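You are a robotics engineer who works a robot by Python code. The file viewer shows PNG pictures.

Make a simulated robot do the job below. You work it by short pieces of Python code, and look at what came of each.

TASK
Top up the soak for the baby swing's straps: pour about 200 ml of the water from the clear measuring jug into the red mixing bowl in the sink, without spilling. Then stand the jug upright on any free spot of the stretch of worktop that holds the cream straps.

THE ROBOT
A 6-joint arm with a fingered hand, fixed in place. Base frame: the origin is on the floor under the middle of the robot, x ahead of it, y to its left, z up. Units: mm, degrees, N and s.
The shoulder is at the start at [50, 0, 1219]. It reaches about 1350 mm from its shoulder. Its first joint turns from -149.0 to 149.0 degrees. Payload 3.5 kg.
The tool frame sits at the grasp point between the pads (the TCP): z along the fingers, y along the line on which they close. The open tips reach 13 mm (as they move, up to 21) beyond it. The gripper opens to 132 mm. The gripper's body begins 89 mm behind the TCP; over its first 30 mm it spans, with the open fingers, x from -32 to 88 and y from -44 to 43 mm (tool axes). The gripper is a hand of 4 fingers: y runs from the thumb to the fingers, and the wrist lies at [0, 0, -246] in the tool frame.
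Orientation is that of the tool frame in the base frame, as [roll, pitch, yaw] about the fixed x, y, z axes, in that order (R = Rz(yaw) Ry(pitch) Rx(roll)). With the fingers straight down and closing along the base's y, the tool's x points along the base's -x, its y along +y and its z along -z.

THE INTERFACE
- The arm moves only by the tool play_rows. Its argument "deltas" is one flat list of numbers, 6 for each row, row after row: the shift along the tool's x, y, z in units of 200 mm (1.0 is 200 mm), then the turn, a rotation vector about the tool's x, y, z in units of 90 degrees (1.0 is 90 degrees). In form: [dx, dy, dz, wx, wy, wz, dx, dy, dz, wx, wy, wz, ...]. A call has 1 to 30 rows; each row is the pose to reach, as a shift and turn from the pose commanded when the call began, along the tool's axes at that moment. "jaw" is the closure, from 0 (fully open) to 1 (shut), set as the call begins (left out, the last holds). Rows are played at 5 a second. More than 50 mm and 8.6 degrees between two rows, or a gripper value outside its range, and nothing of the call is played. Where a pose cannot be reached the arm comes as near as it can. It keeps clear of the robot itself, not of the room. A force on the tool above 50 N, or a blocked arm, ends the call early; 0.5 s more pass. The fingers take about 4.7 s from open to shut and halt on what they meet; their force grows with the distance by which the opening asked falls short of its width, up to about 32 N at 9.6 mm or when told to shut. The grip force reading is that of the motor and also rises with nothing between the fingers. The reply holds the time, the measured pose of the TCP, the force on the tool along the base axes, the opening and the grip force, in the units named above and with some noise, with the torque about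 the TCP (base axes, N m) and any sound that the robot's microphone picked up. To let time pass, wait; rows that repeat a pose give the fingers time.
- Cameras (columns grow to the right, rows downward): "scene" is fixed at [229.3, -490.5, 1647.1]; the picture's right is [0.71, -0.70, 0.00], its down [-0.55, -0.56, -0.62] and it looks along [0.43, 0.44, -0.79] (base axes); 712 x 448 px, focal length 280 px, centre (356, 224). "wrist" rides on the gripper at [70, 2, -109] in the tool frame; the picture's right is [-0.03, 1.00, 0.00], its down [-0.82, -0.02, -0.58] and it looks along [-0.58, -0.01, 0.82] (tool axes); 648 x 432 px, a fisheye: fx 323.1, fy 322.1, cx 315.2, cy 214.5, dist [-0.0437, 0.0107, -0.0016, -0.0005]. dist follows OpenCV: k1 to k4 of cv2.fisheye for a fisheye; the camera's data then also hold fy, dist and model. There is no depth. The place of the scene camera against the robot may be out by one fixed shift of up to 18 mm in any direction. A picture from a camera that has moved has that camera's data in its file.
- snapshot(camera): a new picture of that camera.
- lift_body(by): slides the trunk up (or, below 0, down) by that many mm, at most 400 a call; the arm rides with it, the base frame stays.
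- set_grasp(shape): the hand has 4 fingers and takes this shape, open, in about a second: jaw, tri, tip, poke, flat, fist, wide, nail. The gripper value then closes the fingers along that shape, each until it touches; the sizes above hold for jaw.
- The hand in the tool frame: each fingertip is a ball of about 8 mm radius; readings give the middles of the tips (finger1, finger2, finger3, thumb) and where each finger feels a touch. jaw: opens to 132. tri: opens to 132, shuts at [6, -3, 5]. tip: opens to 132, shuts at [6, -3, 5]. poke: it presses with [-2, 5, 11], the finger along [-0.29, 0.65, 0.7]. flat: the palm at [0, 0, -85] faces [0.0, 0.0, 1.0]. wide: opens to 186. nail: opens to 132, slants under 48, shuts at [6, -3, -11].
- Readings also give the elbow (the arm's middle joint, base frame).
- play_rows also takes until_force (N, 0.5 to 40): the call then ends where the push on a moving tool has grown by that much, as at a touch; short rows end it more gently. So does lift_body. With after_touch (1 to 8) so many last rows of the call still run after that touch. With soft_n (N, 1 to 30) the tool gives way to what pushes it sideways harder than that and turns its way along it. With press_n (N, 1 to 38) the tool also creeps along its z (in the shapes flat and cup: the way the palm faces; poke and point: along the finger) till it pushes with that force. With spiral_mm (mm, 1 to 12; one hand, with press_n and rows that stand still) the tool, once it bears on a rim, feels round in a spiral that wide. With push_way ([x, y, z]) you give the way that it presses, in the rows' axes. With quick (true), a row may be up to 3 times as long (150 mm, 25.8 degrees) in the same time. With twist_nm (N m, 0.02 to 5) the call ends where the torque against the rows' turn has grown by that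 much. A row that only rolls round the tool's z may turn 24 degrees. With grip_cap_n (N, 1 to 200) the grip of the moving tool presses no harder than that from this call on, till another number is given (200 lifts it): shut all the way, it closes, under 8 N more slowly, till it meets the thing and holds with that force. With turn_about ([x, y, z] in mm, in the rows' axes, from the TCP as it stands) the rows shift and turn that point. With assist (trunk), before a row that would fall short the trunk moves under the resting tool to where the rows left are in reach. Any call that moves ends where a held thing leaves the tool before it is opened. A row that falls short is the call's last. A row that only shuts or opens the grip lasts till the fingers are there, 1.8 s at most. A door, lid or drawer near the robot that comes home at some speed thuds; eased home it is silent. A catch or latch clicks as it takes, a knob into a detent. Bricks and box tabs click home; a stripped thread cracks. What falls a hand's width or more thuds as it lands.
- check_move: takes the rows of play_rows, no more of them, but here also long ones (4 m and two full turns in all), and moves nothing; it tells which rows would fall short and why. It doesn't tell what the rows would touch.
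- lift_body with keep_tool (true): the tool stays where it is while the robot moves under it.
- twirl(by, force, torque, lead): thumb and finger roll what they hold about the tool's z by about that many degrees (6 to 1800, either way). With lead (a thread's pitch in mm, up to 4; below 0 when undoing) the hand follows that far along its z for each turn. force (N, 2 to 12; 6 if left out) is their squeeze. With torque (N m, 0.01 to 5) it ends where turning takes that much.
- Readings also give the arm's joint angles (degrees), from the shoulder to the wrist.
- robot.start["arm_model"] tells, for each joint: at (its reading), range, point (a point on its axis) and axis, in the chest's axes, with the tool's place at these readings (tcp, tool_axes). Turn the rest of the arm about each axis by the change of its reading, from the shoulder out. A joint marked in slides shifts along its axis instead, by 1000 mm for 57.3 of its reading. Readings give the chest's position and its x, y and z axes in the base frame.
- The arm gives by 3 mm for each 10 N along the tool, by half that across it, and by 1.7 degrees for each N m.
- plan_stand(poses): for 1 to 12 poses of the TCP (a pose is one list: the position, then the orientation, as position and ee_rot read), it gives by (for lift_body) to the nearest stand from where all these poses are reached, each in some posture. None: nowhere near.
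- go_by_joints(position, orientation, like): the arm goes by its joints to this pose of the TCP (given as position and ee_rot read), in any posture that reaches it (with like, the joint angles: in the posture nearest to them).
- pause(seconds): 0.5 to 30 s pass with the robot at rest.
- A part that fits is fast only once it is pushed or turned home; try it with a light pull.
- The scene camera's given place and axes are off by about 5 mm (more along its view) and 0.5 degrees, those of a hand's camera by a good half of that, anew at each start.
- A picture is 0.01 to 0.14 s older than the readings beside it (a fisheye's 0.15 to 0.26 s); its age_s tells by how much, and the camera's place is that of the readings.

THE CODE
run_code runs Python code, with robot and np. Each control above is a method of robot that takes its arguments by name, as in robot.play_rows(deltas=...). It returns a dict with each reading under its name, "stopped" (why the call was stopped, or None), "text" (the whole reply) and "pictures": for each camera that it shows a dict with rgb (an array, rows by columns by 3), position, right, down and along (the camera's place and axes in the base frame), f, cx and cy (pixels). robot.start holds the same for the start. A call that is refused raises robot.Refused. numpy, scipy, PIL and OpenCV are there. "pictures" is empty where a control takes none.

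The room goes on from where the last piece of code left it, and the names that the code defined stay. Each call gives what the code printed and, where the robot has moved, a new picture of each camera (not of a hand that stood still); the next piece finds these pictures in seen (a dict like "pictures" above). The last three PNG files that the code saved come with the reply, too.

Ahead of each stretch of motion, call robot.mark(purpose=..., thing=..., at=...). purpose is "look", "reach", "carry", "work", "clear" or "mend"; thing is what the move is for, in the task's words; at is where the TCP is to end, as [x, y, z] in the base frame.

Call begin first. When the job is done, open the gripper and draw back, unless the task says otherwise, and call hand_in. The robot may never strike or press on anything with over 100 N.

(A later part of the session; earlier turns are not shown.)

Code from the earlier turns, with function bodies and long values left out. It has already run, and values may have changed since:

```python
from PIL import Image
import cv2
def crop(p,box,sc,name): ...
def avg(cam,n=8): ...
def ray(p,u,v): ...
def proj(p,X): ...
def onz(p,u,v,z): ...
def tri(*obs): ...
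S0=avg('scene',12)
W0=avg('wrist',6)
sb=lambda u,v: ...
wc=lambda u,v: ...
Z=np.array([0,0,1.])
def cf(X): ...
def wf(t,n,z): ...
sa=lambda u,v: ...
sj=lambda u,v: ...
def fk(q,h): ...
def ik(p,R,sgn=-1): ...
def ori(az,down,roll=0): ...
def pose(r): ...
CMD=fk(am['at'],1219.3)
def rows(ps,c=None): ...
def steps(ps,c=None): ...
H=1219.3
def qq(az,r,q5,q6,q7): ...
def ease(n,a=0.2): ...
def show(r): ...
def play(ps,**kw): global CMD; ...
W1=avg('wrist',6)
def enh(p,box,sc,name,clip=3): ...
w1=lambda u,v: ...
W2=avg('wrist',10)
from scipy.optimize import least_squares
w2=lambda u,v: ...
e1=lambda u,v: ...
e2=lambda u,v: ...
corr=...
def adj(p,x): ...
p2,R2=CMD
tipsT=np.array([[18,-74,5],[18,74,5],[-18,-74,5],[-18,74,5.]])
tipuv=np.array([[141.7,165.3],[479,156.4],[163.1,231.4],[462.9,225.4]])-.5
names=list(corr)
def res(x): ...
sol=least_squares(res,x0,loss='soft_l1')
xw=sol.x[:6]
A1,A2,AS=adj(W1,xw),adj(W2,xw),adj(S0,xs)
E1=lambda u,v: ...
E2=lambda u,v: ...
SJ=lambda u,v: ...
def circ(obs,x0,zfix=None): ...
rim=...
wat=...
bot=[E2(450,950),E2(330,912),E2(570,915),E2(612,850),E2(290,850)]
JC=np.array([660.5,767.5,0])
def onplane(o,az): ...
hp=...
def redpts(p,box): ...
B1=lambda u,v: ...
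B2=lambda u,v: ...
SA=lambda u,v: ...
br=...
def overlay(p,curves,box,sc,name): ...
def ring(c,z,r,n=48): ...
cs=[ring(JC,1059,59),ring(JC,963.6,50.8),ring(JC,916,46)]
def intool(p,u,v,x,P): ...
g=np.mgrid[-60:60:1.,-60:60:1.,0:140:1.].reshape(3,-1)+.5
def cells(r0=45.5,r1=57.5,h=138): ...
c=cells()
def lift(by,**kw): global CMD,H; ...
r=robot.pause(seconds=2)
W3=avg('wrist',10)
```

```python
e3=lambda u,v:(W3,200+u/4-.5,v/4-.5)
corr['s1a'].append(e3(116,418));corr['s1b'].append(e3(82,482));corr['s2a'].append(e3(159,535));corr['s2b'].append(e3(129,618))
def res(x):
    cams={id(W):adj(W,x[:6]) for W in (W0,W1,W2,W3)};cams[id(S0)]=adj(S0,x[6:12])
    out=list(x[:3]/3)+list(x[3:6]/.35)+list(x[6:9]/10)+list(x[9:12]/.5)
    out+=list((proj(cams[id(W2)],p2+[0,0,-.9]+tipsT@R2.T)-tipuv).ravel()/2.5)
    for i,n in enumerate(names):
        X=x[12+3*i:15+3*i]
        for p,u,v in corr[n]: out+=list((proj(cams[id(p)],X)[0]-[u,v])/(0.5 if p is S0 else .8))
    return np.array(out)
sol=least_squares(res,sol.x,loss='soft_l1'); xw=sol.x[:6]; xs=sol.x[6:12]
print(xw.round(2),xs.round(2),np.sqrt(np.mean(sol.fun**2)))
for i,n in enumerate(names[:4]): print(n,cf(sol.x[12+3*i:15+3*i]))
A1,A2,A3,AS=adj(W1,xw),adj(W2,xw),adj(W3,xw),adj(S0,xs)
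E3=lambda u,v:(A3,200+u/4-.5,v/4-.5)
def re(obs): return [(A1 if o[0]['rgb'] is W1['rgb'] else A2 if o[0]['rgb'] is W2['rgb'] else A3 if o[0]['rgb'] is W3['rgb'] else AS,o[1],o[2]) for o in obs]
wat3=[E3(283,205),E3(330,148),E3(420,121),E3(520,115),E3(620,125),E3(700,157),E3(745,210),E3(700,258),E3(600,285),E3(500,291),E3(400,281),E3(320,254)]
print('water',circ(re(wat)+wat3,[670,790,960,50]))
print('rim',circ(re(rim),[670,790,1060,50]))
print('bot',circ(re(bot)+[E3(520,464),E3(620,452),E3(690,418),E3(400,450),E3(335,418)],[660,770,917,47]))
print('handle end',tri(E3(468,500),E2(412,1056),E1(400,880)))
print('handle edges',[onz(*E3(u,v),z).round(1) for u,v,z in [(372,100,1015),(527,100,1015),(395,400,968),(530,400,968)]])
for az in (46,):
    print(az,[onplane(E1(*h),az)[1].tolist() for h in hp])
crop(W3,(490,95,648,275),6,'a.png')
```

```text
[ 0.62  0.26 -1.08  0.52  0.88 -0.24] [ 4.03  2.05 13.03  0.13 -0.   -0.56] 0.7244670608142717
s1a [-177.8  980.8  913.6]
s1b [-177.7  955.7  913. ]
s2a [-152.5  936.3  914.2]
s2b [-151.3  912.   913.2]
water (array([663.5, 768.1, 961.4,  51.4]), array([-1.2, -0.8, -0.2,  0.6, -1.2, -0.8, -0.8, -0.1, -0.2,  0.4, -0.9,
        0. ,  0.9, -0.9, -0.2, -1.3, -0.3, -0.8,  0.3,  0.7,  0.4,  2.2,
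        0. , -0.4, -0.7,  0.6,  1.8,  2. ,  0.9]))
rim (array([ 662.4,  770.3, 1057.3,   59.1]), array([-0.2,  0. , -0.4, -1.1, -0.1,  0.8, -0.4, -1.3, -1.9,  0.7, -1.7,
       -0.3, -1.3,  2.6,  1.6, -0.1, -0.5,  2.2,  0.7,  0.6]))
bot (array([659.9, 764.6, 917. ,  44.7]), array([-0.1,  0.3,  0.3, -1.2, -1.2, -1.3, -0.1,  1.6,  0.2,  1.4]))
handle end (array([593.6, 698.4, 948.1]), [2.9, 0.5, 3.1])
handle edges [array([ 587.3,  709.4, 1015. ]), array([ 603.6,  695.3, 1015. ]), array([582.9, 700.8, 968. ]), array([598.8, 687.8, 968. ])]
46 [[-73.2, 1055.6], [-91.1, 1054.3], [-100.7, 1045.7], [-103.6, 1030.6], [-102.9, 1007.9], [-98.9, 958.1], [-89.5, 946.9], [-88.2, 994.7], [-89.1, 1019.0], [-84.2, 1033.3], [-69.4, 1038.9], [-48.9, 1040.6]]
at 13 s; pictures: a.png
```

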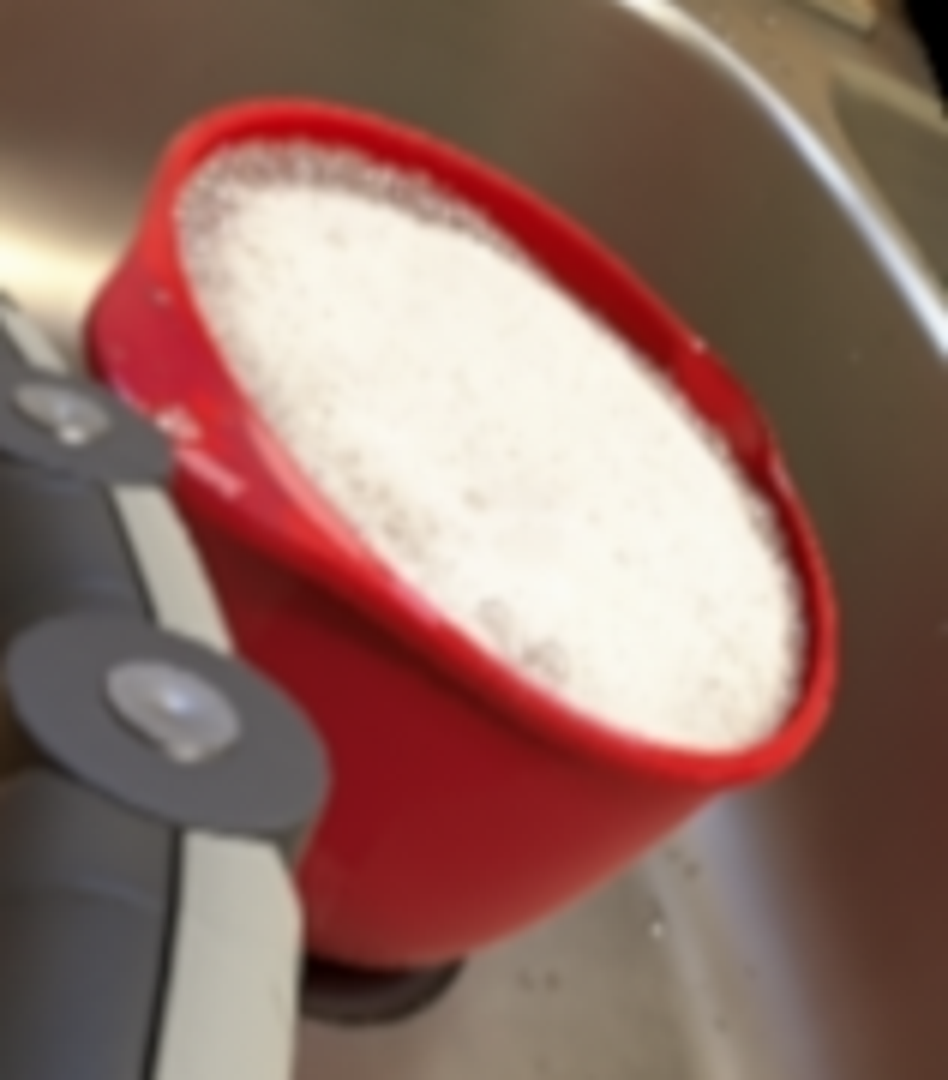

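```python
B3=lambda u,v:(A3,490+u/6-.5,95+v/6-.5)
br3=[B3(270,99),B3(400,125),B3(540,200),B3(175,145),B3(835,620),B3(820,725),B3(740,780),B3(600,755),B3(480,685)]
bw=circ(re(br[:14])+br3,[866,545,884,94]);print('bowl',bw)
JC=np.array([662,768.5,0]); AZ=45.7; PIT=12
fj=np.array([np.cos(np.radians(AZ)),np.sin(np.radians(AZ)),0])
def hp_(xy,az,pit,roll=0):
    R=ori(az,pit,roll); return np.array([xy[0],xy[1],H+246.4*R[2,2]]),R
G=np.array([594.5,699.5,0])+3*fj
c0=CMD[0].copy(); mid=G-50*fj
path=[]
for s in ease(14,.3):
    xy=(1-s)**2*c0+2*s*(1-s)*mid+s*s*G; k=min(1,s/.7)
    path.append(hp_(xy,52.3+(AZ-52.3)*k,18+(PIT-18)*k))
print(steps(path),ik(*path[-1]))
r=play(path,jaw=0.6); print(r['text'])
W4=avg('wrist',10); A4=adj(W4,xw); S4=avg('scene',8)
enh(W4,(190,0,450,400),3,'a.png'); crop(S4,(185,70,265,150),12,'b.png')
```

```text
bowl (array([862.4, 542.1, 890.4,  92.9]), array([-0.4, -1.8, -2.2, -2.5, -2.8, -2.3, -1.1, -0.9, -1.3,  0.9, -1.7,
       -1.6,  6.3, -0.8, -0.2,  1.7,  2.7, -2.8,  0.1, -0.3,  1.2,  4.2,
        5.7]))
(np.float64(10.458551940103792), np.float64(1.2989699887037691)) (array([-54.44087923,   0.        ,   4.88213833,   4.88213833,
       -35.56264675, -14.80813392, 126.49135823]), np.float64(1051.3))
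{'stopped': None, 'time': 16.2, 'position': [596.3, 702.8, 999.4], 'ee_rot': [-179.8, -78.1, 45.7], 'force': [-0.9, 0.1, 1.1], 'ft_torque': [-0.01, 0.01, 0.01], 'width': 52.0, 'grasp_force': 0.1, 'joint angles': [-54.4, 0.0, 3.7, 6.1, -34.9, -14.5, 125.8], 'chest position': [-1.0, 0.1, 1049.9]}
time: 16.2
position: [596.3, 702.8, 999.4]
ee_rot: [-179.8, -78.1, 45.7]
force: [-0.9, 0.1, 1.1]
ft_torque: [-0.01, 0.01, 0.01]
width: 52.0
grasp_force: 0.1
shape: jaw
fingertips: [[18.0, 33.8, 4.9], [-17.6, 34.2, 5.4], [-17.6, -34.1, 3.7], [18.5, -35.2, 4.0]]
joint angles: [-54.4, 0.0, 3.7, 6.1, -34.9, -14.5, 125.8]
elbow: [369.9, 447.0, 1052.8]
joints allow a turn about the tool's z of: [40.0, -300.0]
trunk travel left (down, up): [-716.0, 254.0]
chest position: [-1.0, 0.1, 1049.9]
chest axes: [[1.0, 0.0, 0.0], [0.0, 1.0, 0.0], [0.0, 0.0, 1.0]]
at 16 s; pictures: scene, wrist, a.png, b.png
```

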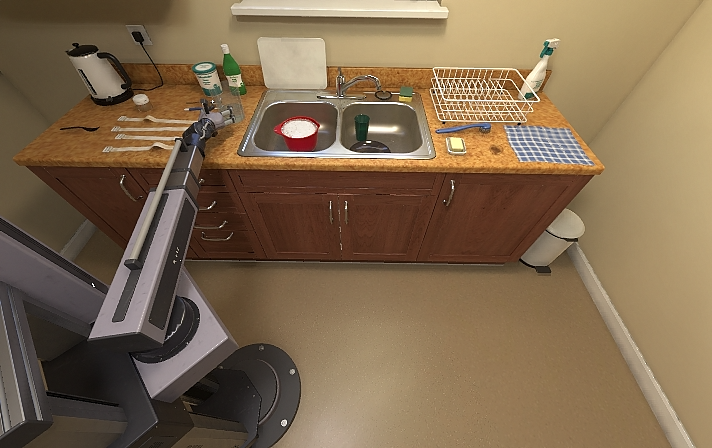

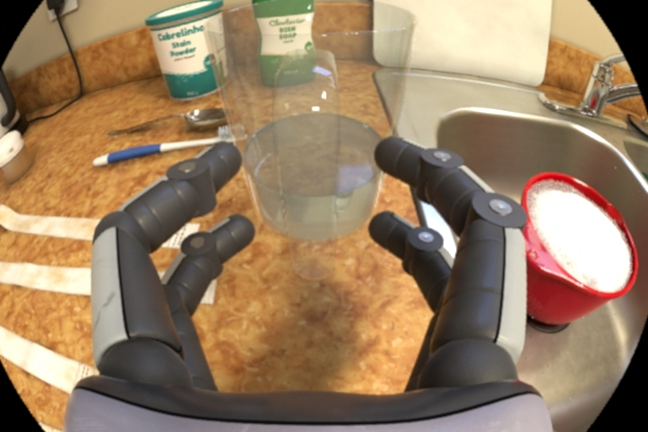

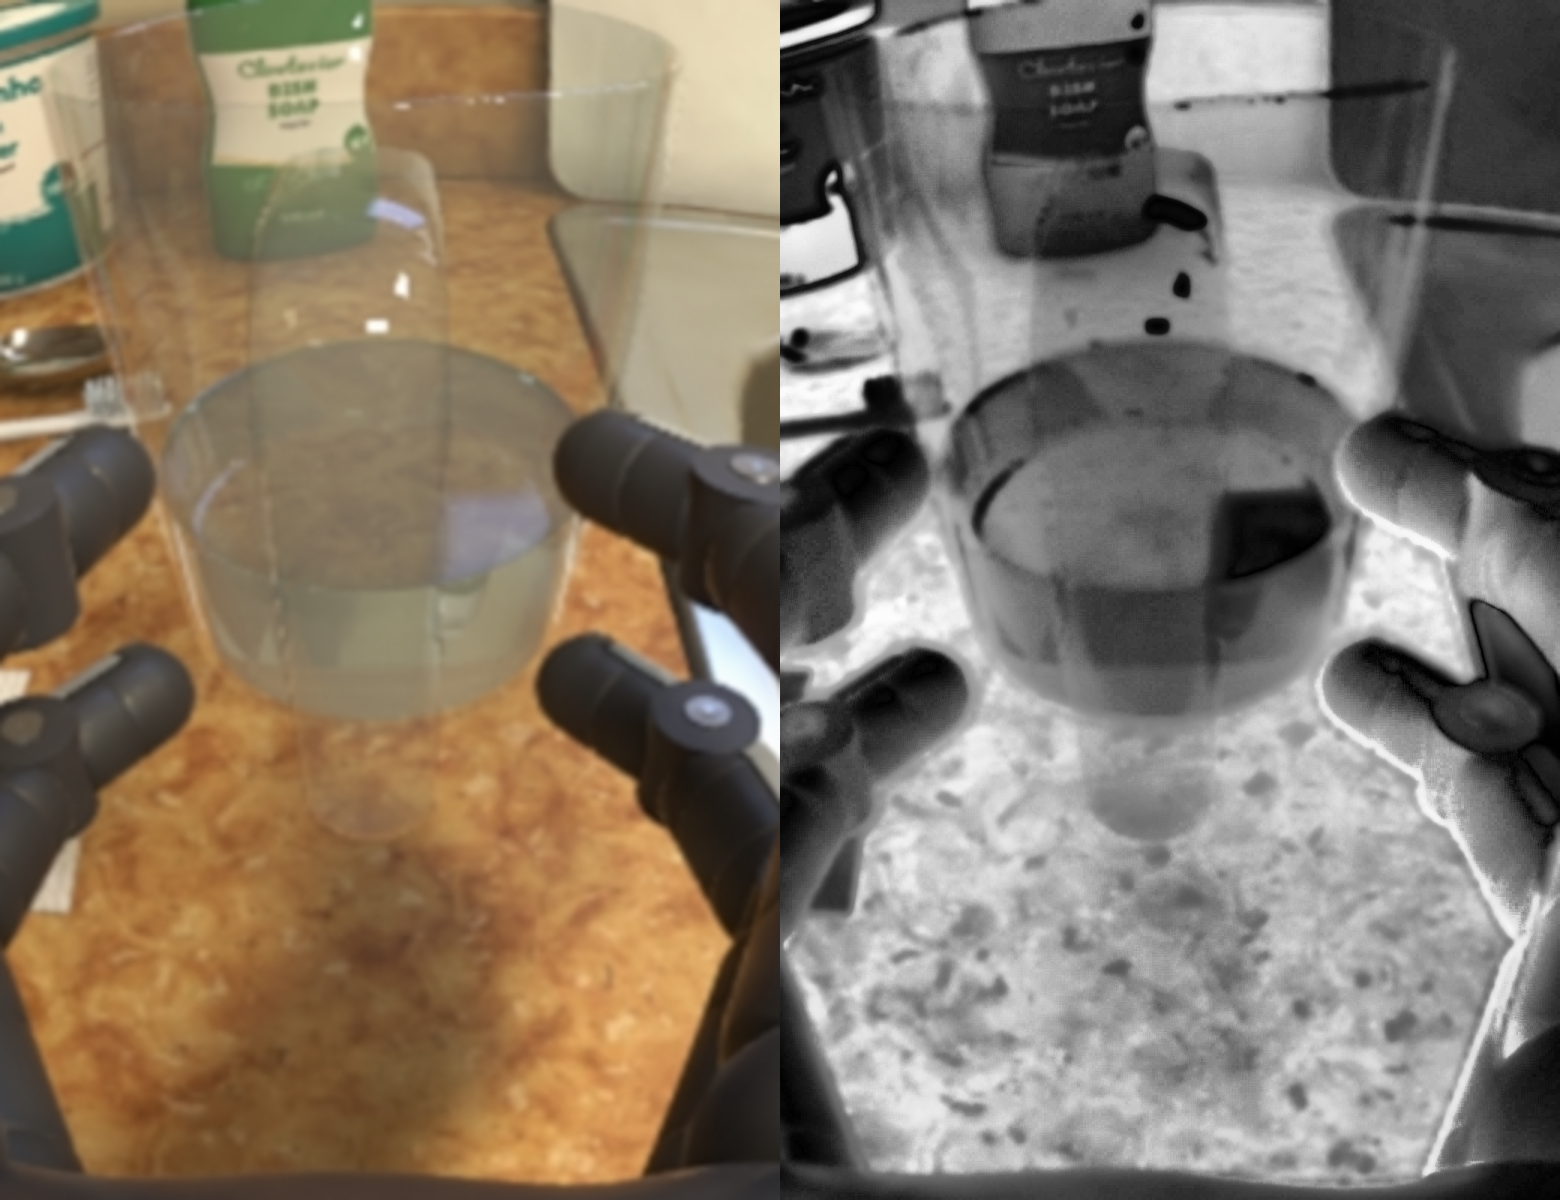

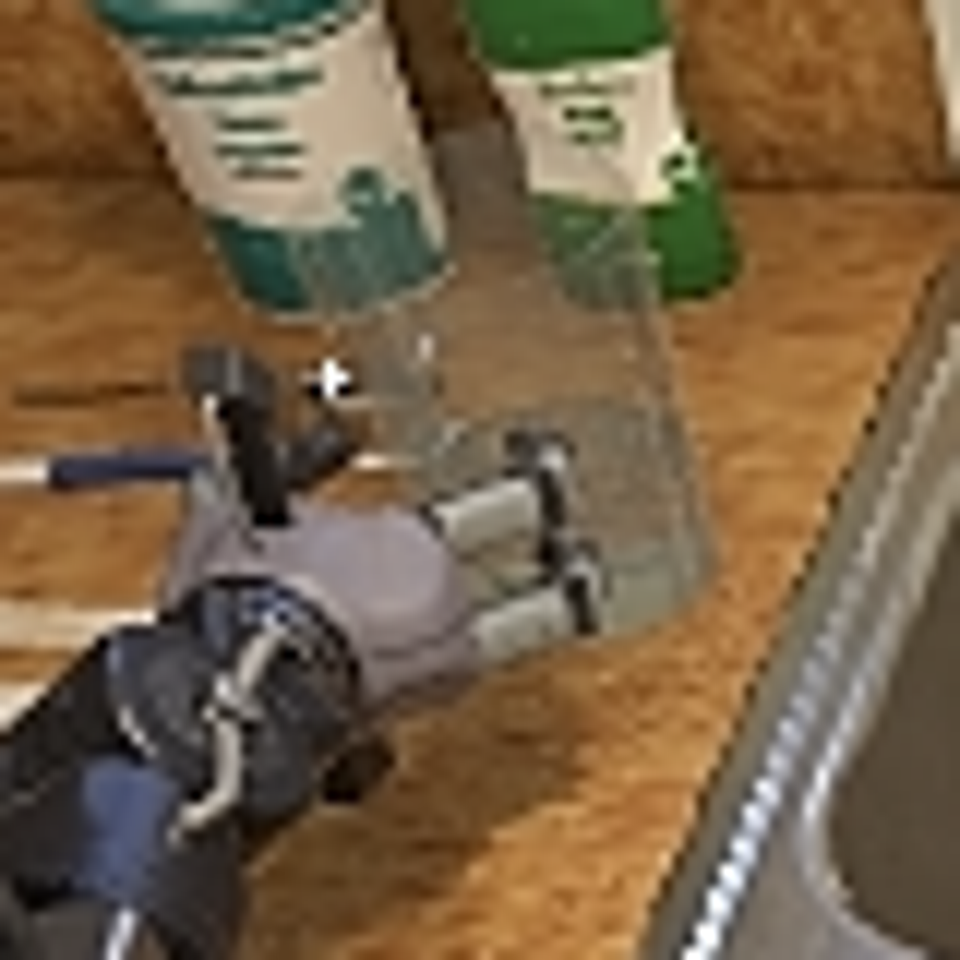

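```python
E4=lambda u,v:(A4,190+u/3-.5,v/3-.5)
wat4=[E4(165,450),E4(220,378),E4(290,348),E4(380,338),E4(470,350),E4(545,388),E4(530,548),E4(450,582),E4(370,591),E4(280,578),E4(200,540)]
print('water',circ(re(wat)+re(wat3)+wat4,[670,790,960,50])[0])
rim4=[E4(45,72),E4(130,30),E4(620,18),E4(680,58),E4(620,88),E4(490,101),E4(400,106),E4(240,110),E4(110,100)]
print('rim',circ(re(rim)+rim4,[662,770,1057,59]))
print('handle end',tri(E3(468,500),E2(412,1056),E4(368,840)), onplane(E4(368,840),0.1)[0])
X=tri(E3(468,500),E2(412,1056),E4(368,840))[0]; print((X-JC)@fj)
# handle edges in the tool frame, on the plane radial=-95
for u,v in [(252,400),(450,400),(272,600),(442,600),(298,760),(438,760)]:
    o,d=ray(*E4(u,v)); X=o+d*(-95-(o-JC)@fj)/(d@fj); print(X.round(1),(CMD[1].T@(X-CMD[0])).round(1))
print('jug axis in tool',(CMD[1].T@(JC+[0,0,1000]-CMD[0])).round(1))
for u,v,x in [(105,478,18),(607,462,18),(148,690,-18),(584,682,-18)]: print('tip',intool(*E4(u,v),x,CMD))
# mid-plane view of W1
rr,zz=np.meshgrid(np.arange(-130,-30,1/6),np.arange(1075,920,-1/6))
P=JC+rr.reshape(-1,1)*fj+zz.reshape(-1,1)*Z
uv=proj(A1,P).astype(np.float32).reshape(*rr.shape,2)
a=cv2.remap(W1['rgb'],uv[...,0],uv[...,1],cv2.INTER_CUBIC)
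l=cv2.createCLAHE(3,(2,2)).apply(cv2.cvtColor(a,cv2.COLOR_RGB2HSV)[...,1]); a=np.hstack([a,np.dstack([l]*3)])
for i in range(0,a.shape[1],60): a[::6,i]=(0,255,255)
Image.fromarray(a).save('a.png')
```

```text
water [663.  767.6 961.5  51.1]
rim (array([ 662.9,  769.1, 1057.5,   59.6]), array([ 0.3,  0.6,  0. , -0.7, -1.5, -0.4, -2. , -3. , -3.4, -0.3, -1.6,
       -0.7, -1.3,  2.9,  1.9,  0.1, -0.8,  0.8, -0.8, -0.5, -1.1, -4.1,
        7.8, -0.1, -0.2,  1.8,  3. ,  3.6, -0.3]))
handle end (array([595.5, 700. , 942.7]), [0.6, 0.7, 0.9]) [657.74861607 768.49257993 791.20251785]
-95.4695687398678
[ 587.4  708.6 1032.2] [ 31.1 -11.4  -8.1]
[ 603.2  693.1 1031.7] [30.6 10.7 -8. ]
[ 587.2  708.8 1000.8] [  0.4 -11.7  -1.6]
[ 603.3  693.  1000.3] [-0.  10.8 -1.5]
[587.8 708.2 965.1] [-34.5 -10.9   5.8]
[603.8 692.5 964.6] [-35.   11.5   5.9]
jug axis in tool [19.4  0.1 91.5]
tip [ 18.  -32.8   1.1]
tip [18.  32.5  3.5]
tip [-18.  -32.4   3. ]
tip [-18.   33.    3.6]
at 16 s; pictures: a.png
```

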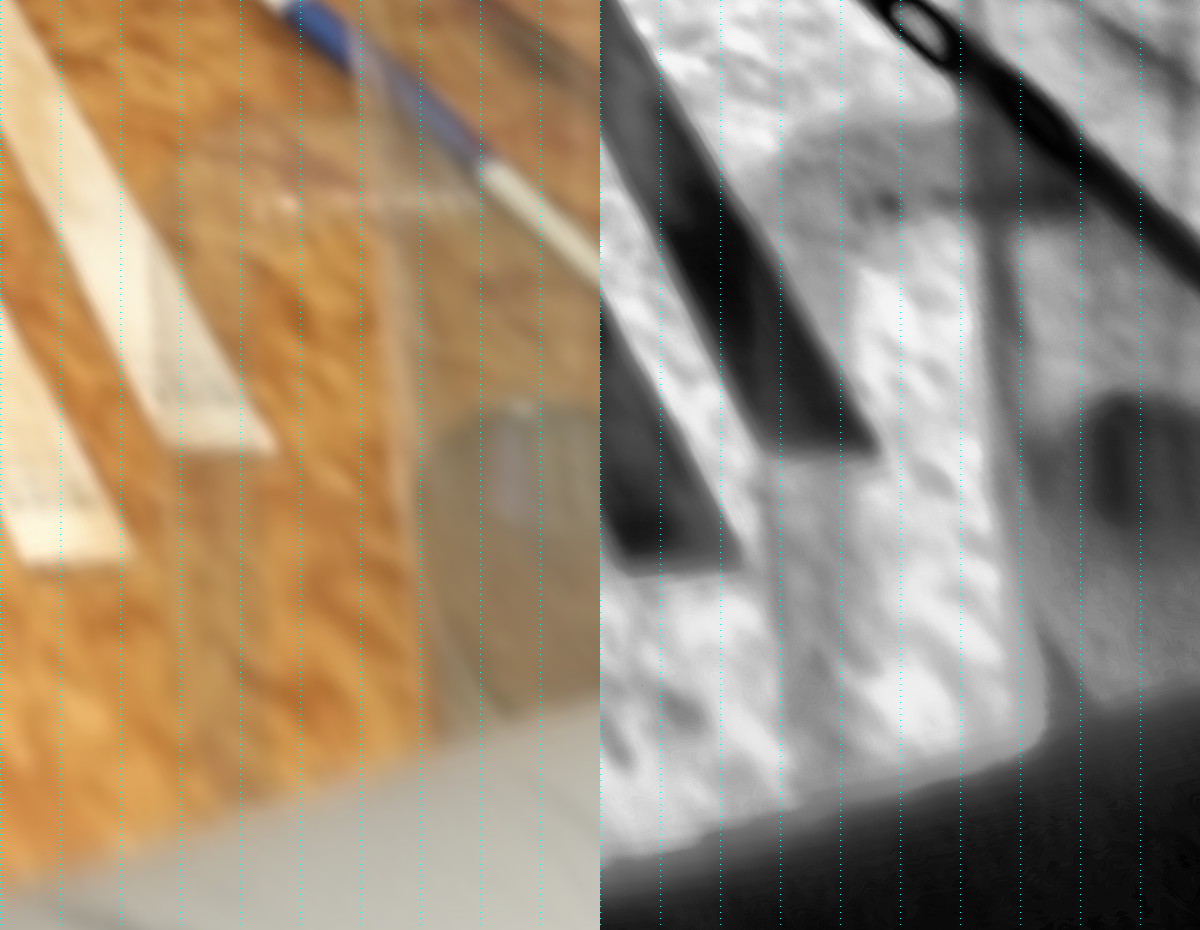

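```python
PIT=5
G2=JC-19*fj
robot.mark(purpose='reach',thing='clear measuring jug',at=[float(G2[0]),float(G2[1]),990])
r=lift(-40)
path=[hp_(G+(G2-G)*s,AZ,12+(PIT-12)*min(1,s/.6)) for s in ease(20,.3)]
print(steps(path),ik(*path[-1]))
r=play(path,jaw=0.0); print(r['text'])
W5=avg('wrist',10); A5=adj(W5,xw); S5=avg('scene',8)
enh(W5,(140,0,500,432),3,'a.png'); crop(S5,(185,70,265,150),12,'b.png')
```

```text
{'stopped': None, 'time': 17.3, 'position': [595.3, 702.6, 960.4], 'ee_rot': [-179.7, -77.9, 45.8], 'force': [-0.2, 0.1, -0.6], 'ft_torque': [-0.01, 0.01, -0.04], 'width': 52.1, 'grasp_force': 0.2, 'joint angles': [-54.4, 0.0, 3.7, 6.1, -34.4, -14.7, 125.3], 'chest position': [0.4, -0.7, 1010.7]}
(np.float64(6.40713553615991), np.float64(0.8333333333333346)) (array([-53.58378682,   0.        ,   6.86837455,   6.86837455,
       -57.46869469,  -9.32716669, 147.82113204]), np.float64(1011.3))
{'stopped': None, 'time': 21.4, 'position': [648.0, 754.8, 989.1], 'ee_rot': [-179.3, -84.7, 45.0], 'force': [-0.1, 0.0, -0.9], 'ft_torque': [0.02, 0.0, 0.0], 'width': 131.0, 'grasp_force': 0.1, 'joint angles': [-53.7, 0.0, 5.7, 8.0, -57.0, -9.5, 147.4], 'chest position': [0.4, -0.6, 1010.7]}
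time: 21.4
position: [648.0, 754.8, 989.1]
ee_rot: [-179.3, -84.7, 45.0]
force: [-0.1, 0.0, -0.9]
ft_torque: [0.02, 0.0, 0.0]
width: 131.0
grasp_force: 0.1
shape: jaw
fingertips: [[18.0, 73.9, 4.6], [-17.9, 74.5, 5.0], [-18.6, -74.6, 4.5], [17.4, -73.7, 5.9]]
joint angles: [-53.7, 0.0, 5.7, 8.0, -57.0, -9.5, 147.4]
elbow: [414.0, 498.2, 1010.5]
joints allow a turn about the tool's z of: [20.0, -320.0]
trunk travel left (down, up): [-676.0, 294.0]
chest position: [0.4, -0.6, 1010.7]
chest axes: [[1.0, 0.0, 0.0], [0.0, 1.0, 0.0], [0.0, 0.0, 1.0]]
at 21 s; pictures: scene, wrist, b.png
```

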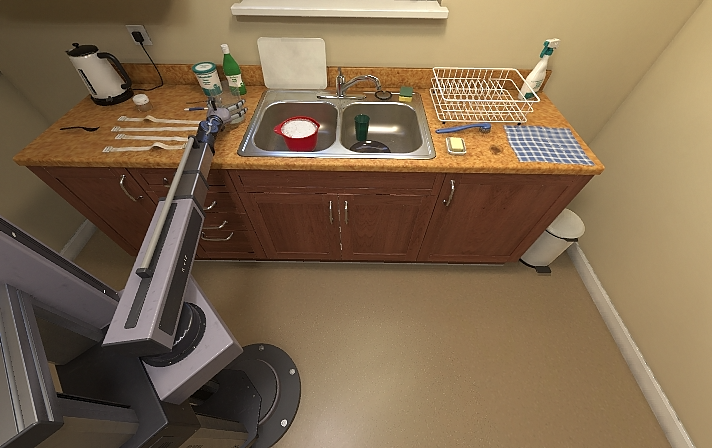

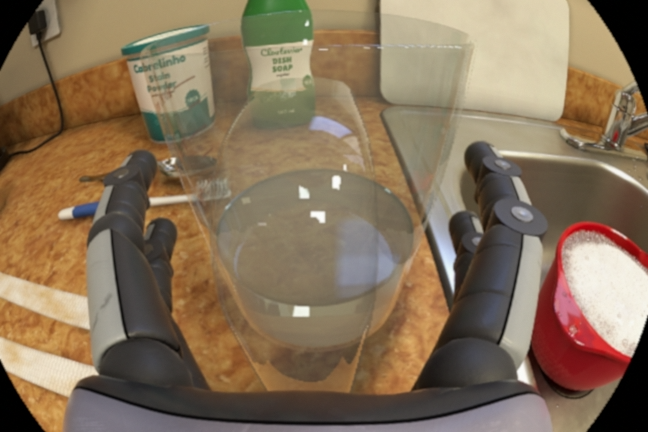

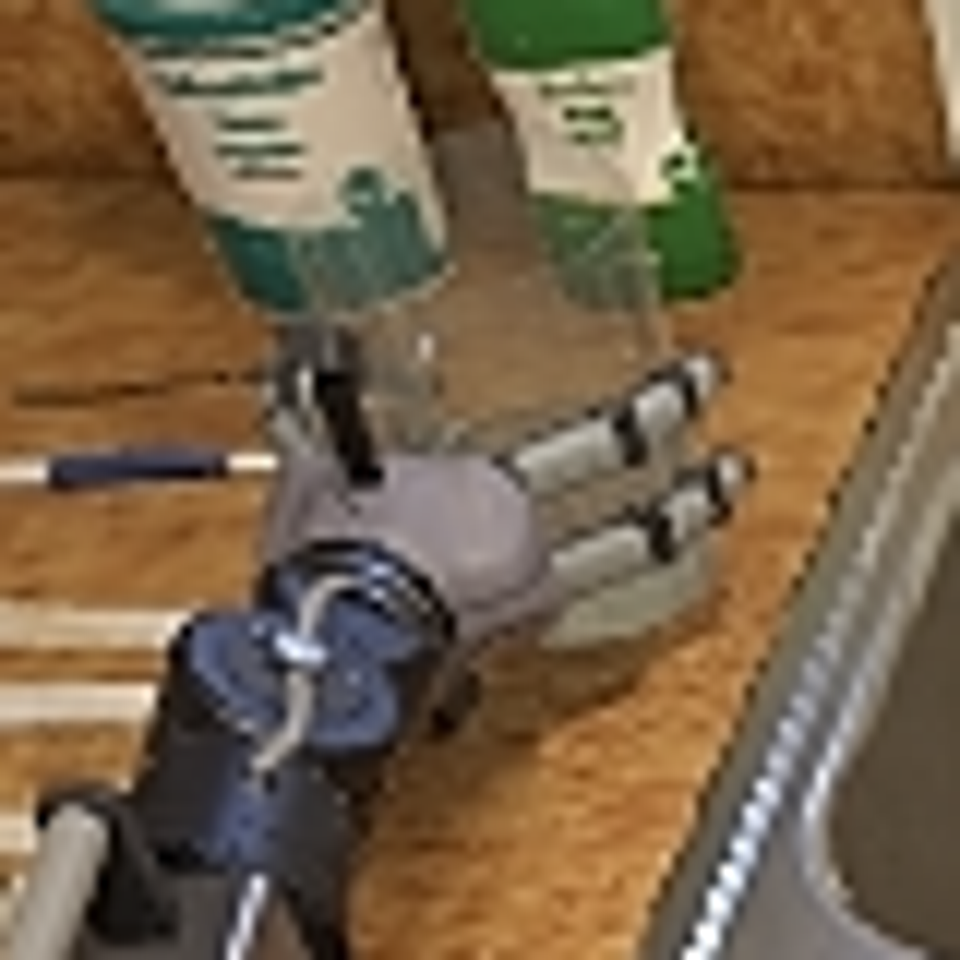

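```python
cs=[ring([663,768],1057.5,59.6),ring([663,767.6],961.5,51.1),ring([663,768],915,48)]
overlay(A5,cs,(120,0,520,432),3,'a.png')
print((CMD[1].T@(np.array([663,768,990])-CMD[0])).round(1))
```

```text
[ 1.9  1.1 19.3]
at 21 s; pictures: a.png
```

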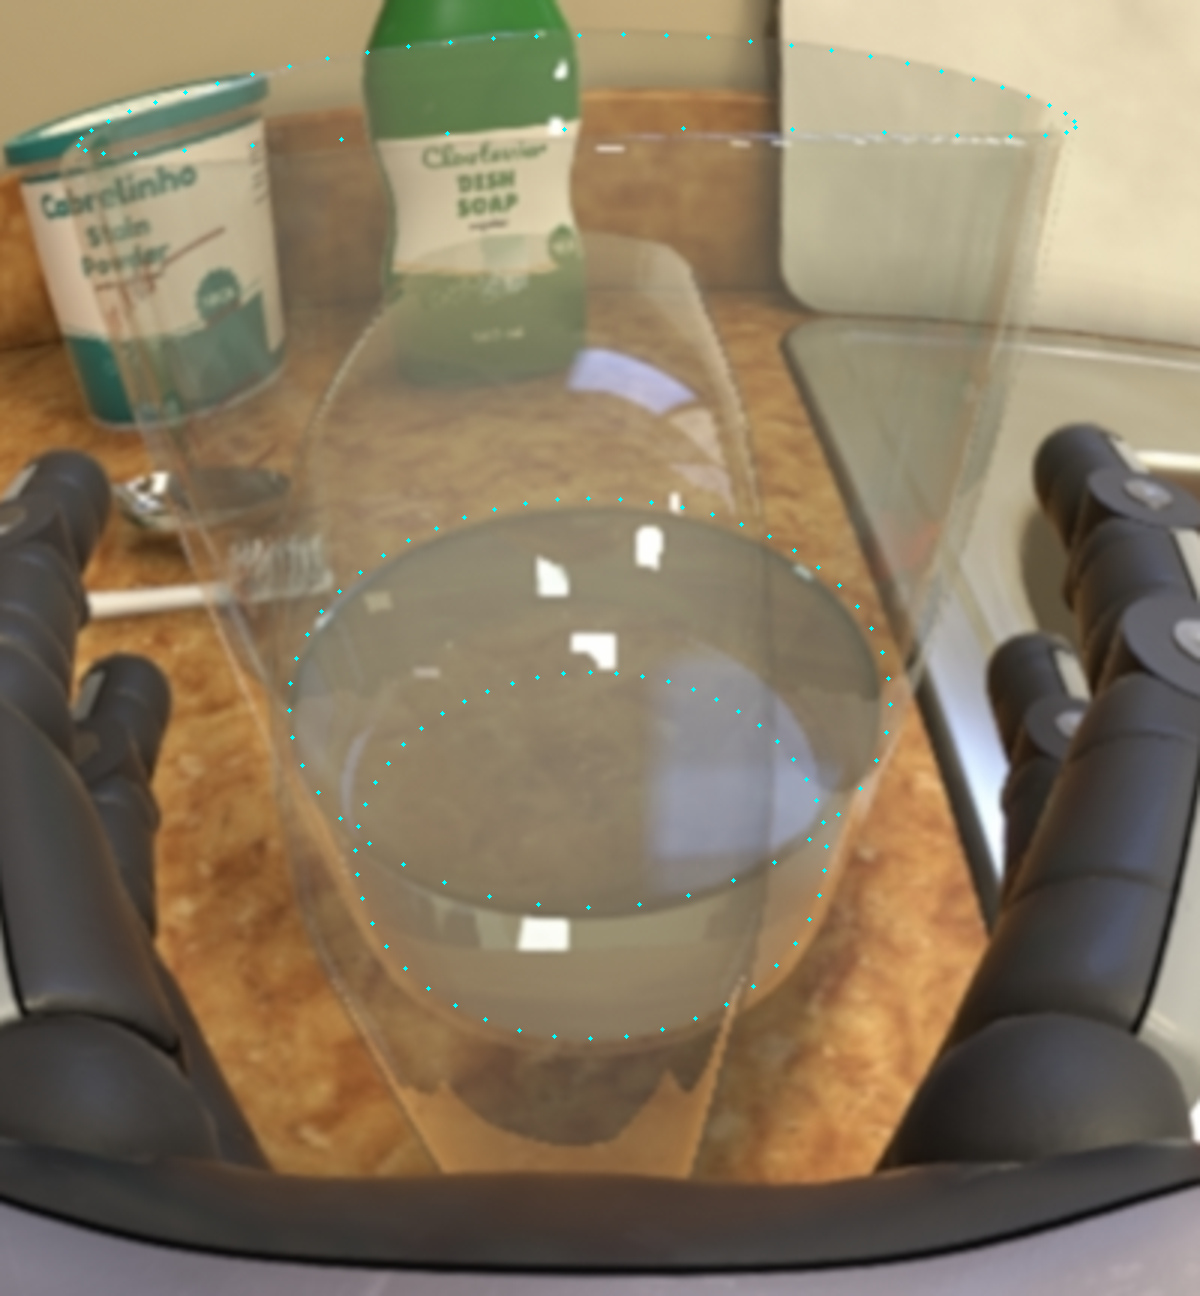

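```python
G3=G2+2*fj
P=hp_(G3,AZ,PIT)
r=play([P]*8,jaw=1.0); print(r['text'])
W6=avg('wrist',8); A6=adj(W6,xw)
overlay(A6,cs,(70,0,570,432),2,'a.png')
```

```text
{'stopped': None, 'time': 23.5, 'position': [648.7, 756.4, 988.3], 'ee_rot': [-178.8, -84.9, 44.6], 'force': [-0.6, -1.2, -0.2], 'ft_torque': [0.04, -0.05, 0.0], 'width': 98.7, 'grasp_force': 32.1, 'joint angles': [-53.7, 0.0, 5.7, 8.1, -57.2, -9.5, 147.6], 'chest position': [0.5, -0.5, 1010.7]}
time: 23.5
position: [648.7, 756.4, 988.3]
ee_rot: [-178.8, -84.9, 44.6]
force: [-0.6, -1.2, -0.2]
mean force: [0.01, -0.25, 0.01]
ft_torque: [0.04, -0.05, 0.0]
width: 98.7
grasp_force: 32.1
shape: jaw
fingertips: [[18.4, 59.8, 6.0], [-17.6, 56.7, 5.0], [-17.9, -56.5, 4.6], [18.6, -59.0, 5.0]]
touch: [[18.9, 55.7, 7.0], [-17.5, 52.4, 5.7], [-18.5, -51.6, 6.0], [18.4, -53.9, 7.6]]
joint angles: [-53.7, 0.0, 5.7, 8.1, -57.2, -9.5, 147.6]
elbow: [416.6, 500.2, 1011.8]
joints allow a turn about the tool's z of: [20.0, -320.0]
trunk travel left (down, up): [-676.0, 294.0]
chest position: [0.5, -0.5, 1010.7]
chest axes: [[1.0, 0.0, -0.0001], [0.0, 1.0, -0.0001], [0.0001, 0.0001, 1.0]]
at 23 s; pictures: scene, wrist, a.png
```

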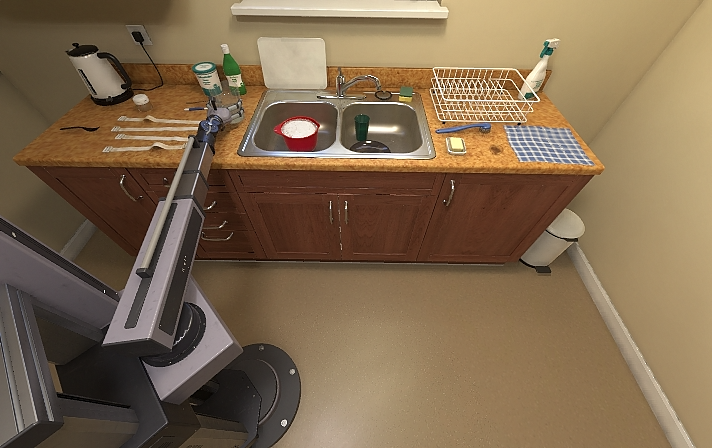

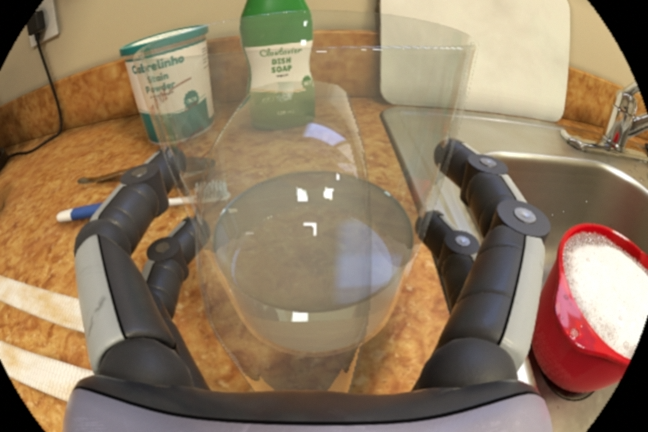

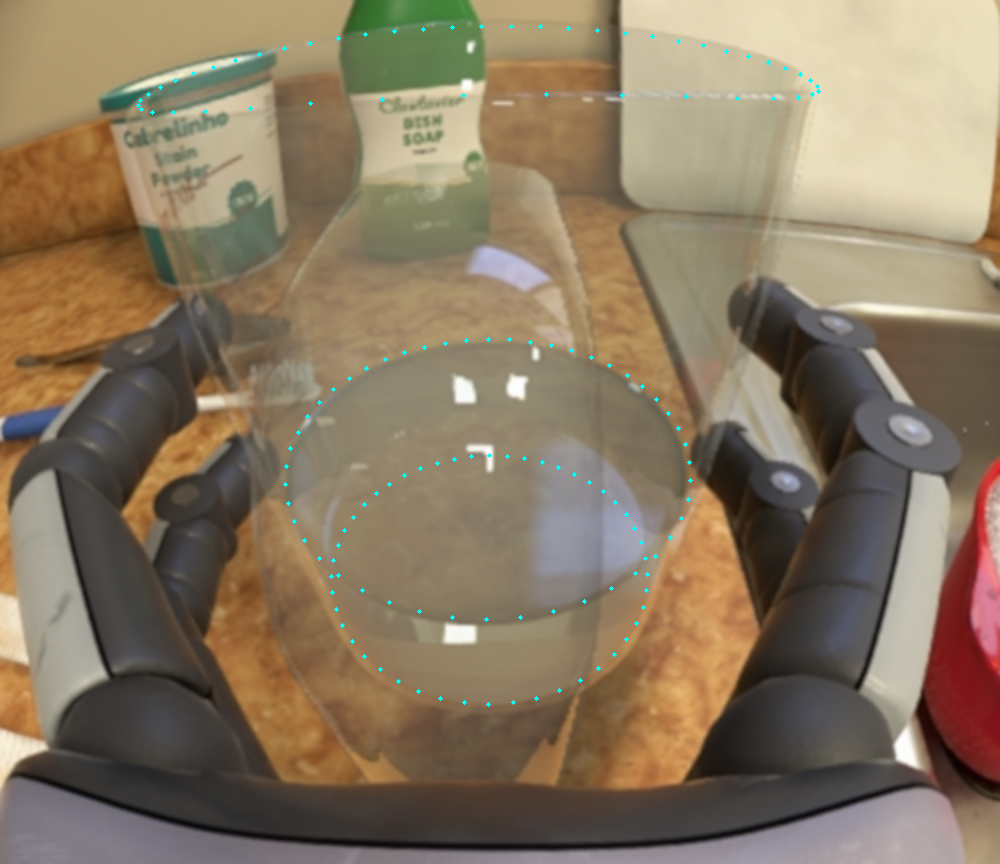

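```python
GP=CMD; GH=H
JB=np.array([662.5,767.8,914.])
Rj=np.c_[fj,np.cross(Z,fj),Z]
JT=(GP[1].T@(JB-GP[0]),GP[1].T@Rj)
def jug(P,X): return P[0]+(JT[0]+np.atleast_2d(X)@JT[1].T)@P[1].T
BC=np.array([863,542.5,0])
print('sink inner front',cf(onz(*SA(900,845),917)),'left',cf(onz(*SA(590,740),917)),cf(onz(*B1(362,520),917)),'bowl',cf(BC))
robot.mark(purpose='carry',thing='clear measuring jug',at=[775,484,1010])
r=lift(20)
r=robot.pause(seconds=2); print(r['text']); F1=r
W7=avg('wrist',8); A7=adj(W7,xw)
jr=[ring([0,0],143.5,59.6),ring([0,0],47.5,51.1),ring([0,0],1,48)]
overlay(A7,[jug(CMD,c) for c in jr],(70,0,570,432),2,'a.png')
```

```text
sink inner front [250.7 777.7 917. ] left [ 41.4 875.  917. ] [ 38.  980.9 917. ] bowl [213.  996.9   0. ]
{'stopped': None, 'time': 24.4, 'position': [648.9, 756.2, 1009.7], 'ee_rot': [-179.3, -84.9, 44.9], 'force': [0.0, -0.5, -4.7], 'ft_torque': [-0.05, 0.04, 0.0], 'width': 96.8, 'grasp_force': 31.7, 'joint angles': [-53.7, 0.0, 5.7, 8.1, -57.5, -9.5, 147.9], 'chest position': [-0.5, 0.2, 1032.1]}
time: 26.4
position: [648.9, 756.3, 1009.8]
ee_rot: [-179.3, -84.9, 44.9]
force: [-0.7, 0.1, -4.1]
mean force: [-0.02, 0.06, -4.92]
ft_torque: [-0.05, 0.04, -0.01]
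width: 96.8
grasp_force: 31.8
shape: jaw
fingertips: [[18.4, 59.8, 6.0], [-18.1, 56.8, 4.8], [-17.9, -56.5, 4.6], [18.6, -59.0, 5.0]]
touch: [[18.3, 54.8, 5.5], [-18.6, 51.8, 6.6], [-18.0, -50.9, 6.8], [19.5, -54.3, 6.0]]
joint angles: [-53.7, 0.0, 5.7, 8.1, -57.5, -9.5, 147.9]
elbow: [415.8, 500.2, 1028.0]
trunk travel left (down, up): [-696.0, 274.0]
chest position: [-0.5, 0.2, 1032.1]
chest axes: [[1.0, 0.0, -0.0003], [0.0, 1.0, -0.0003], [0.0003, 0.0003, 1.0]]
at 26 s; pictures: scene, wrist, a.png
```

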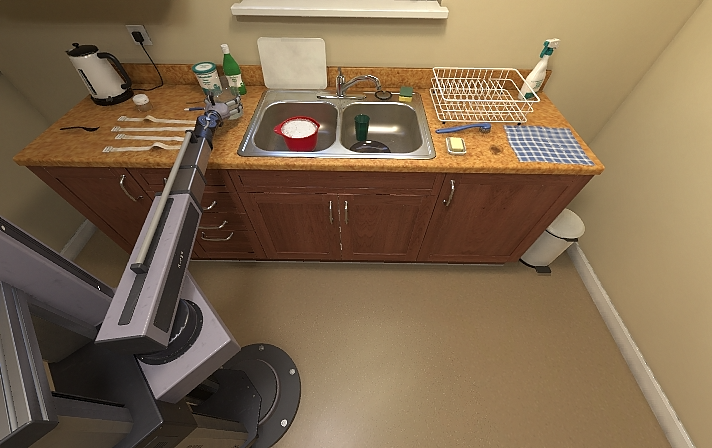

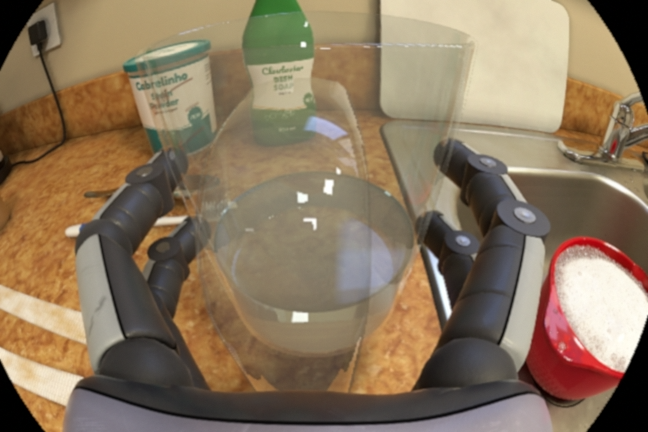

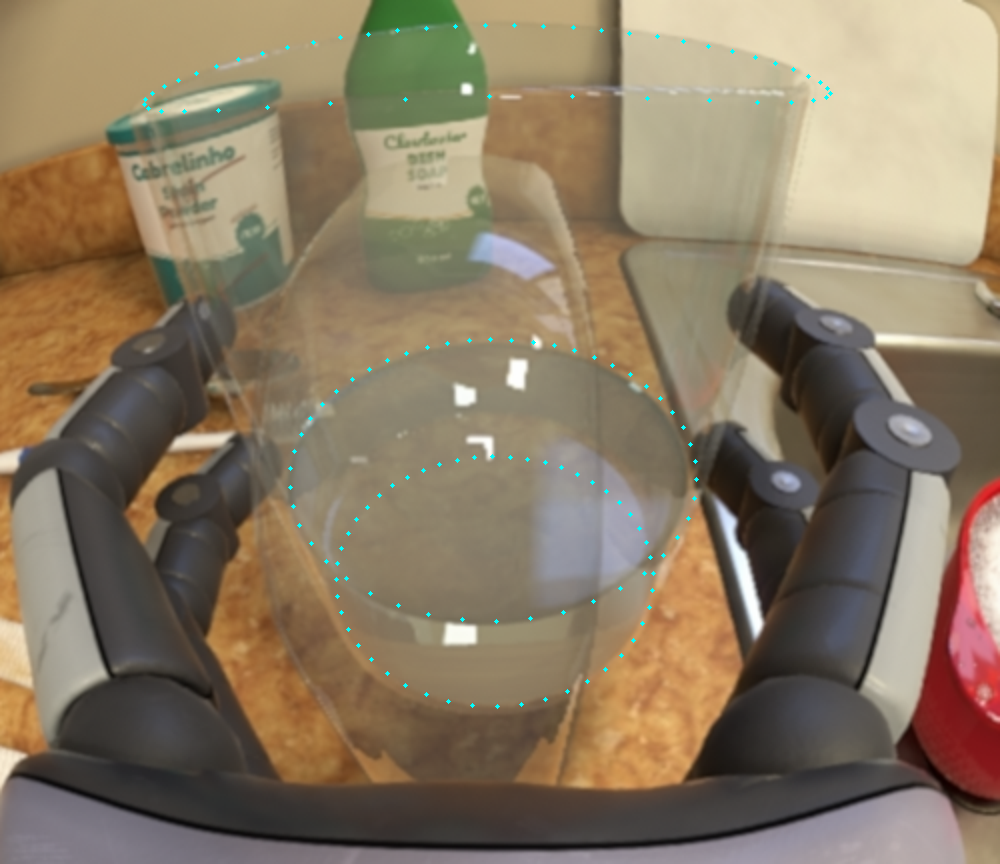

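```python
LIP=np.array([72,0,143.5]); AZB=33.7
fb=np.array([np.cos(np.radians(AZB)),np.sin(np.radians(AZB)),0])
def lp(xy,az,tilt):
    P=hp_([0,0],az,PIT+tilt); l=jug(P,LIP)[0]; return hp_(np.array(xy[:2])-l[:2],az,PIT+tilt)
LT=BC-25*fb
r=lift(1230-H)
L0=jug(CMD,LIP)[0]
path=[]
n=26
sx=np.r_[ease(20,.4),np.ones(6)]; st=np.r_[np.zeros(2),ease(24,.45)]
for a,b in zip(sx,st): path.append(lp(L0+(LT-L0)*a,AZ+(AZB-AZ)*a,47*b))
print(steps(path)); print([ik(*P)[0][4:].round().tolist() for P in path[::3]])
print('base corner',[cf(jug(lp(LT,AZB,t),[48,0,0])[0]) for t in (30,47,56,70,78)])
print('lip',[cf(jug(lp(LT,AZB,t),LIP)[0]) for t in (47,56,70,78)])
robot.mark(purpose='carry',thing='clear measuring jug',at=[float(x) for x in path[-1][0]])
r=play(path+[path[-1]]*4); print(r['text'])
W8=avg('wrist',8); A8=adj(W8,xw); S8=avg('scene',6)
l=jug(CMD,LIP)[0]; drop=np.array([[l[0],l[1],z] for z in np.linspace(l[2],880,12)])
overlay(A8,[jug(CMD,jr[0]),ring(BC,888,93),drop],(0,0,648,432),2,'a.png')
overlay(adj(S8,xs),[drop],(230,50,360,170),8,'b.png')
```

```text
{'stopped': None, 'time': 29.2, 'position': [648.2, 757.3, 1209.1], 'ee_rot': [-179.2, -85.2, 44.9], 'force': [0.2, 0.7, -4.9], 'ft_torque': [-0.05, 0.0, -0.04], 'width': 96.8, 'grasp_force': 32.5, 'joint angles': [-53.7, 0.0, 5.7, 8.1, -59.1, -9.4, 149.5], 'chest position': [-0.5, 0.7, 1229.1]}
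(np.float64(28.44979912163648), np.float64(3.651129685527145))
[[-57.0, -9.0, 148.0], [-53.0, -9.0, 143.0], [-35.0, -11.0, 126.0], [-17.0, -16.0, 107.0], [-6.0, -25.0, 96.0], [-1.0, -36.0, 92.0], [-0.0, -44.0, 90.0], [-0.0, -49.0, 90.0], [-0.0, -52.0, 90.0]]
base corner [array([191.6, 881.3, 990.6]), array([186.3, 853. , 936.7]), array([184.3, 842.1, 918.3]), array([182.4, 831.6, 905.1]), array([181.9, 829.4, 906.2])]
lip [array([ 208.5,  972.3, 1017. ]), array([208.5, 972.3, 978.7]), array([208.5, 972.3, 931.7]), array([208.5, 972.3, 912.6])]
{'stopped': None, 'time': 35.6, 'position': [748.8, 469.0, 1036.2], 'ee_rot': [-180.0, -37.9, 33.7], 'force': [0.1, -0.4, -4.1], 'ft_torque': [-0.01, -0.04, 0.01], 'width': 96.8, 'grasp_force': 32.0, 'joint angles': [-33.9, 0.0, 4.9, 7.1, -0.2, -52.0, 90.3], 'chest position': [0.6, 0.1, 1230.4]}
time: 35.6
position: [748.8, 469.0, 1036.2]
ee_rot: [-180.0, -37.9, 33.7]
force: [0.1, -0.4, -4.1]
mean force: [0.0, 0.17, -5.02]
ft_torque: [-0.01, -0.04, 0.01]
width: 96.8
grasp_force: 32.0
shape: jaw
fingertips: [[18.4, 59.8, 6.0], [-17.6, 56.1, 4.8], [-17.9, -56.5, 4.6], [18.6, -59.0, 5.0]]
touch: [[18.9, 56.0, 6.1], [-18.5, 52.6, 5.8], [-18.7, -50.8, 6.0], [19.6, -54.2, 5.6]]
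joint angles: [-33.9, 0.0, 4.9, 7.1, -0.2, -52.0, 90.3]
elbow: [539.1, 329.1, 1232.6]
joints allow a turn about the tool's z of: [80.0, -260.0]
trunk travel left (down, up): [-895.0, 75.0]
chest position: [0.6, 0.1, 1230.4]
chest axes: [[1.0, 0.0, -0.0003], [0.0, 1.0, -0.0002], [0.0003, 0.0002, 1.0]]
at 36 s; pictures: scene, wrist, a.png, b.png
```

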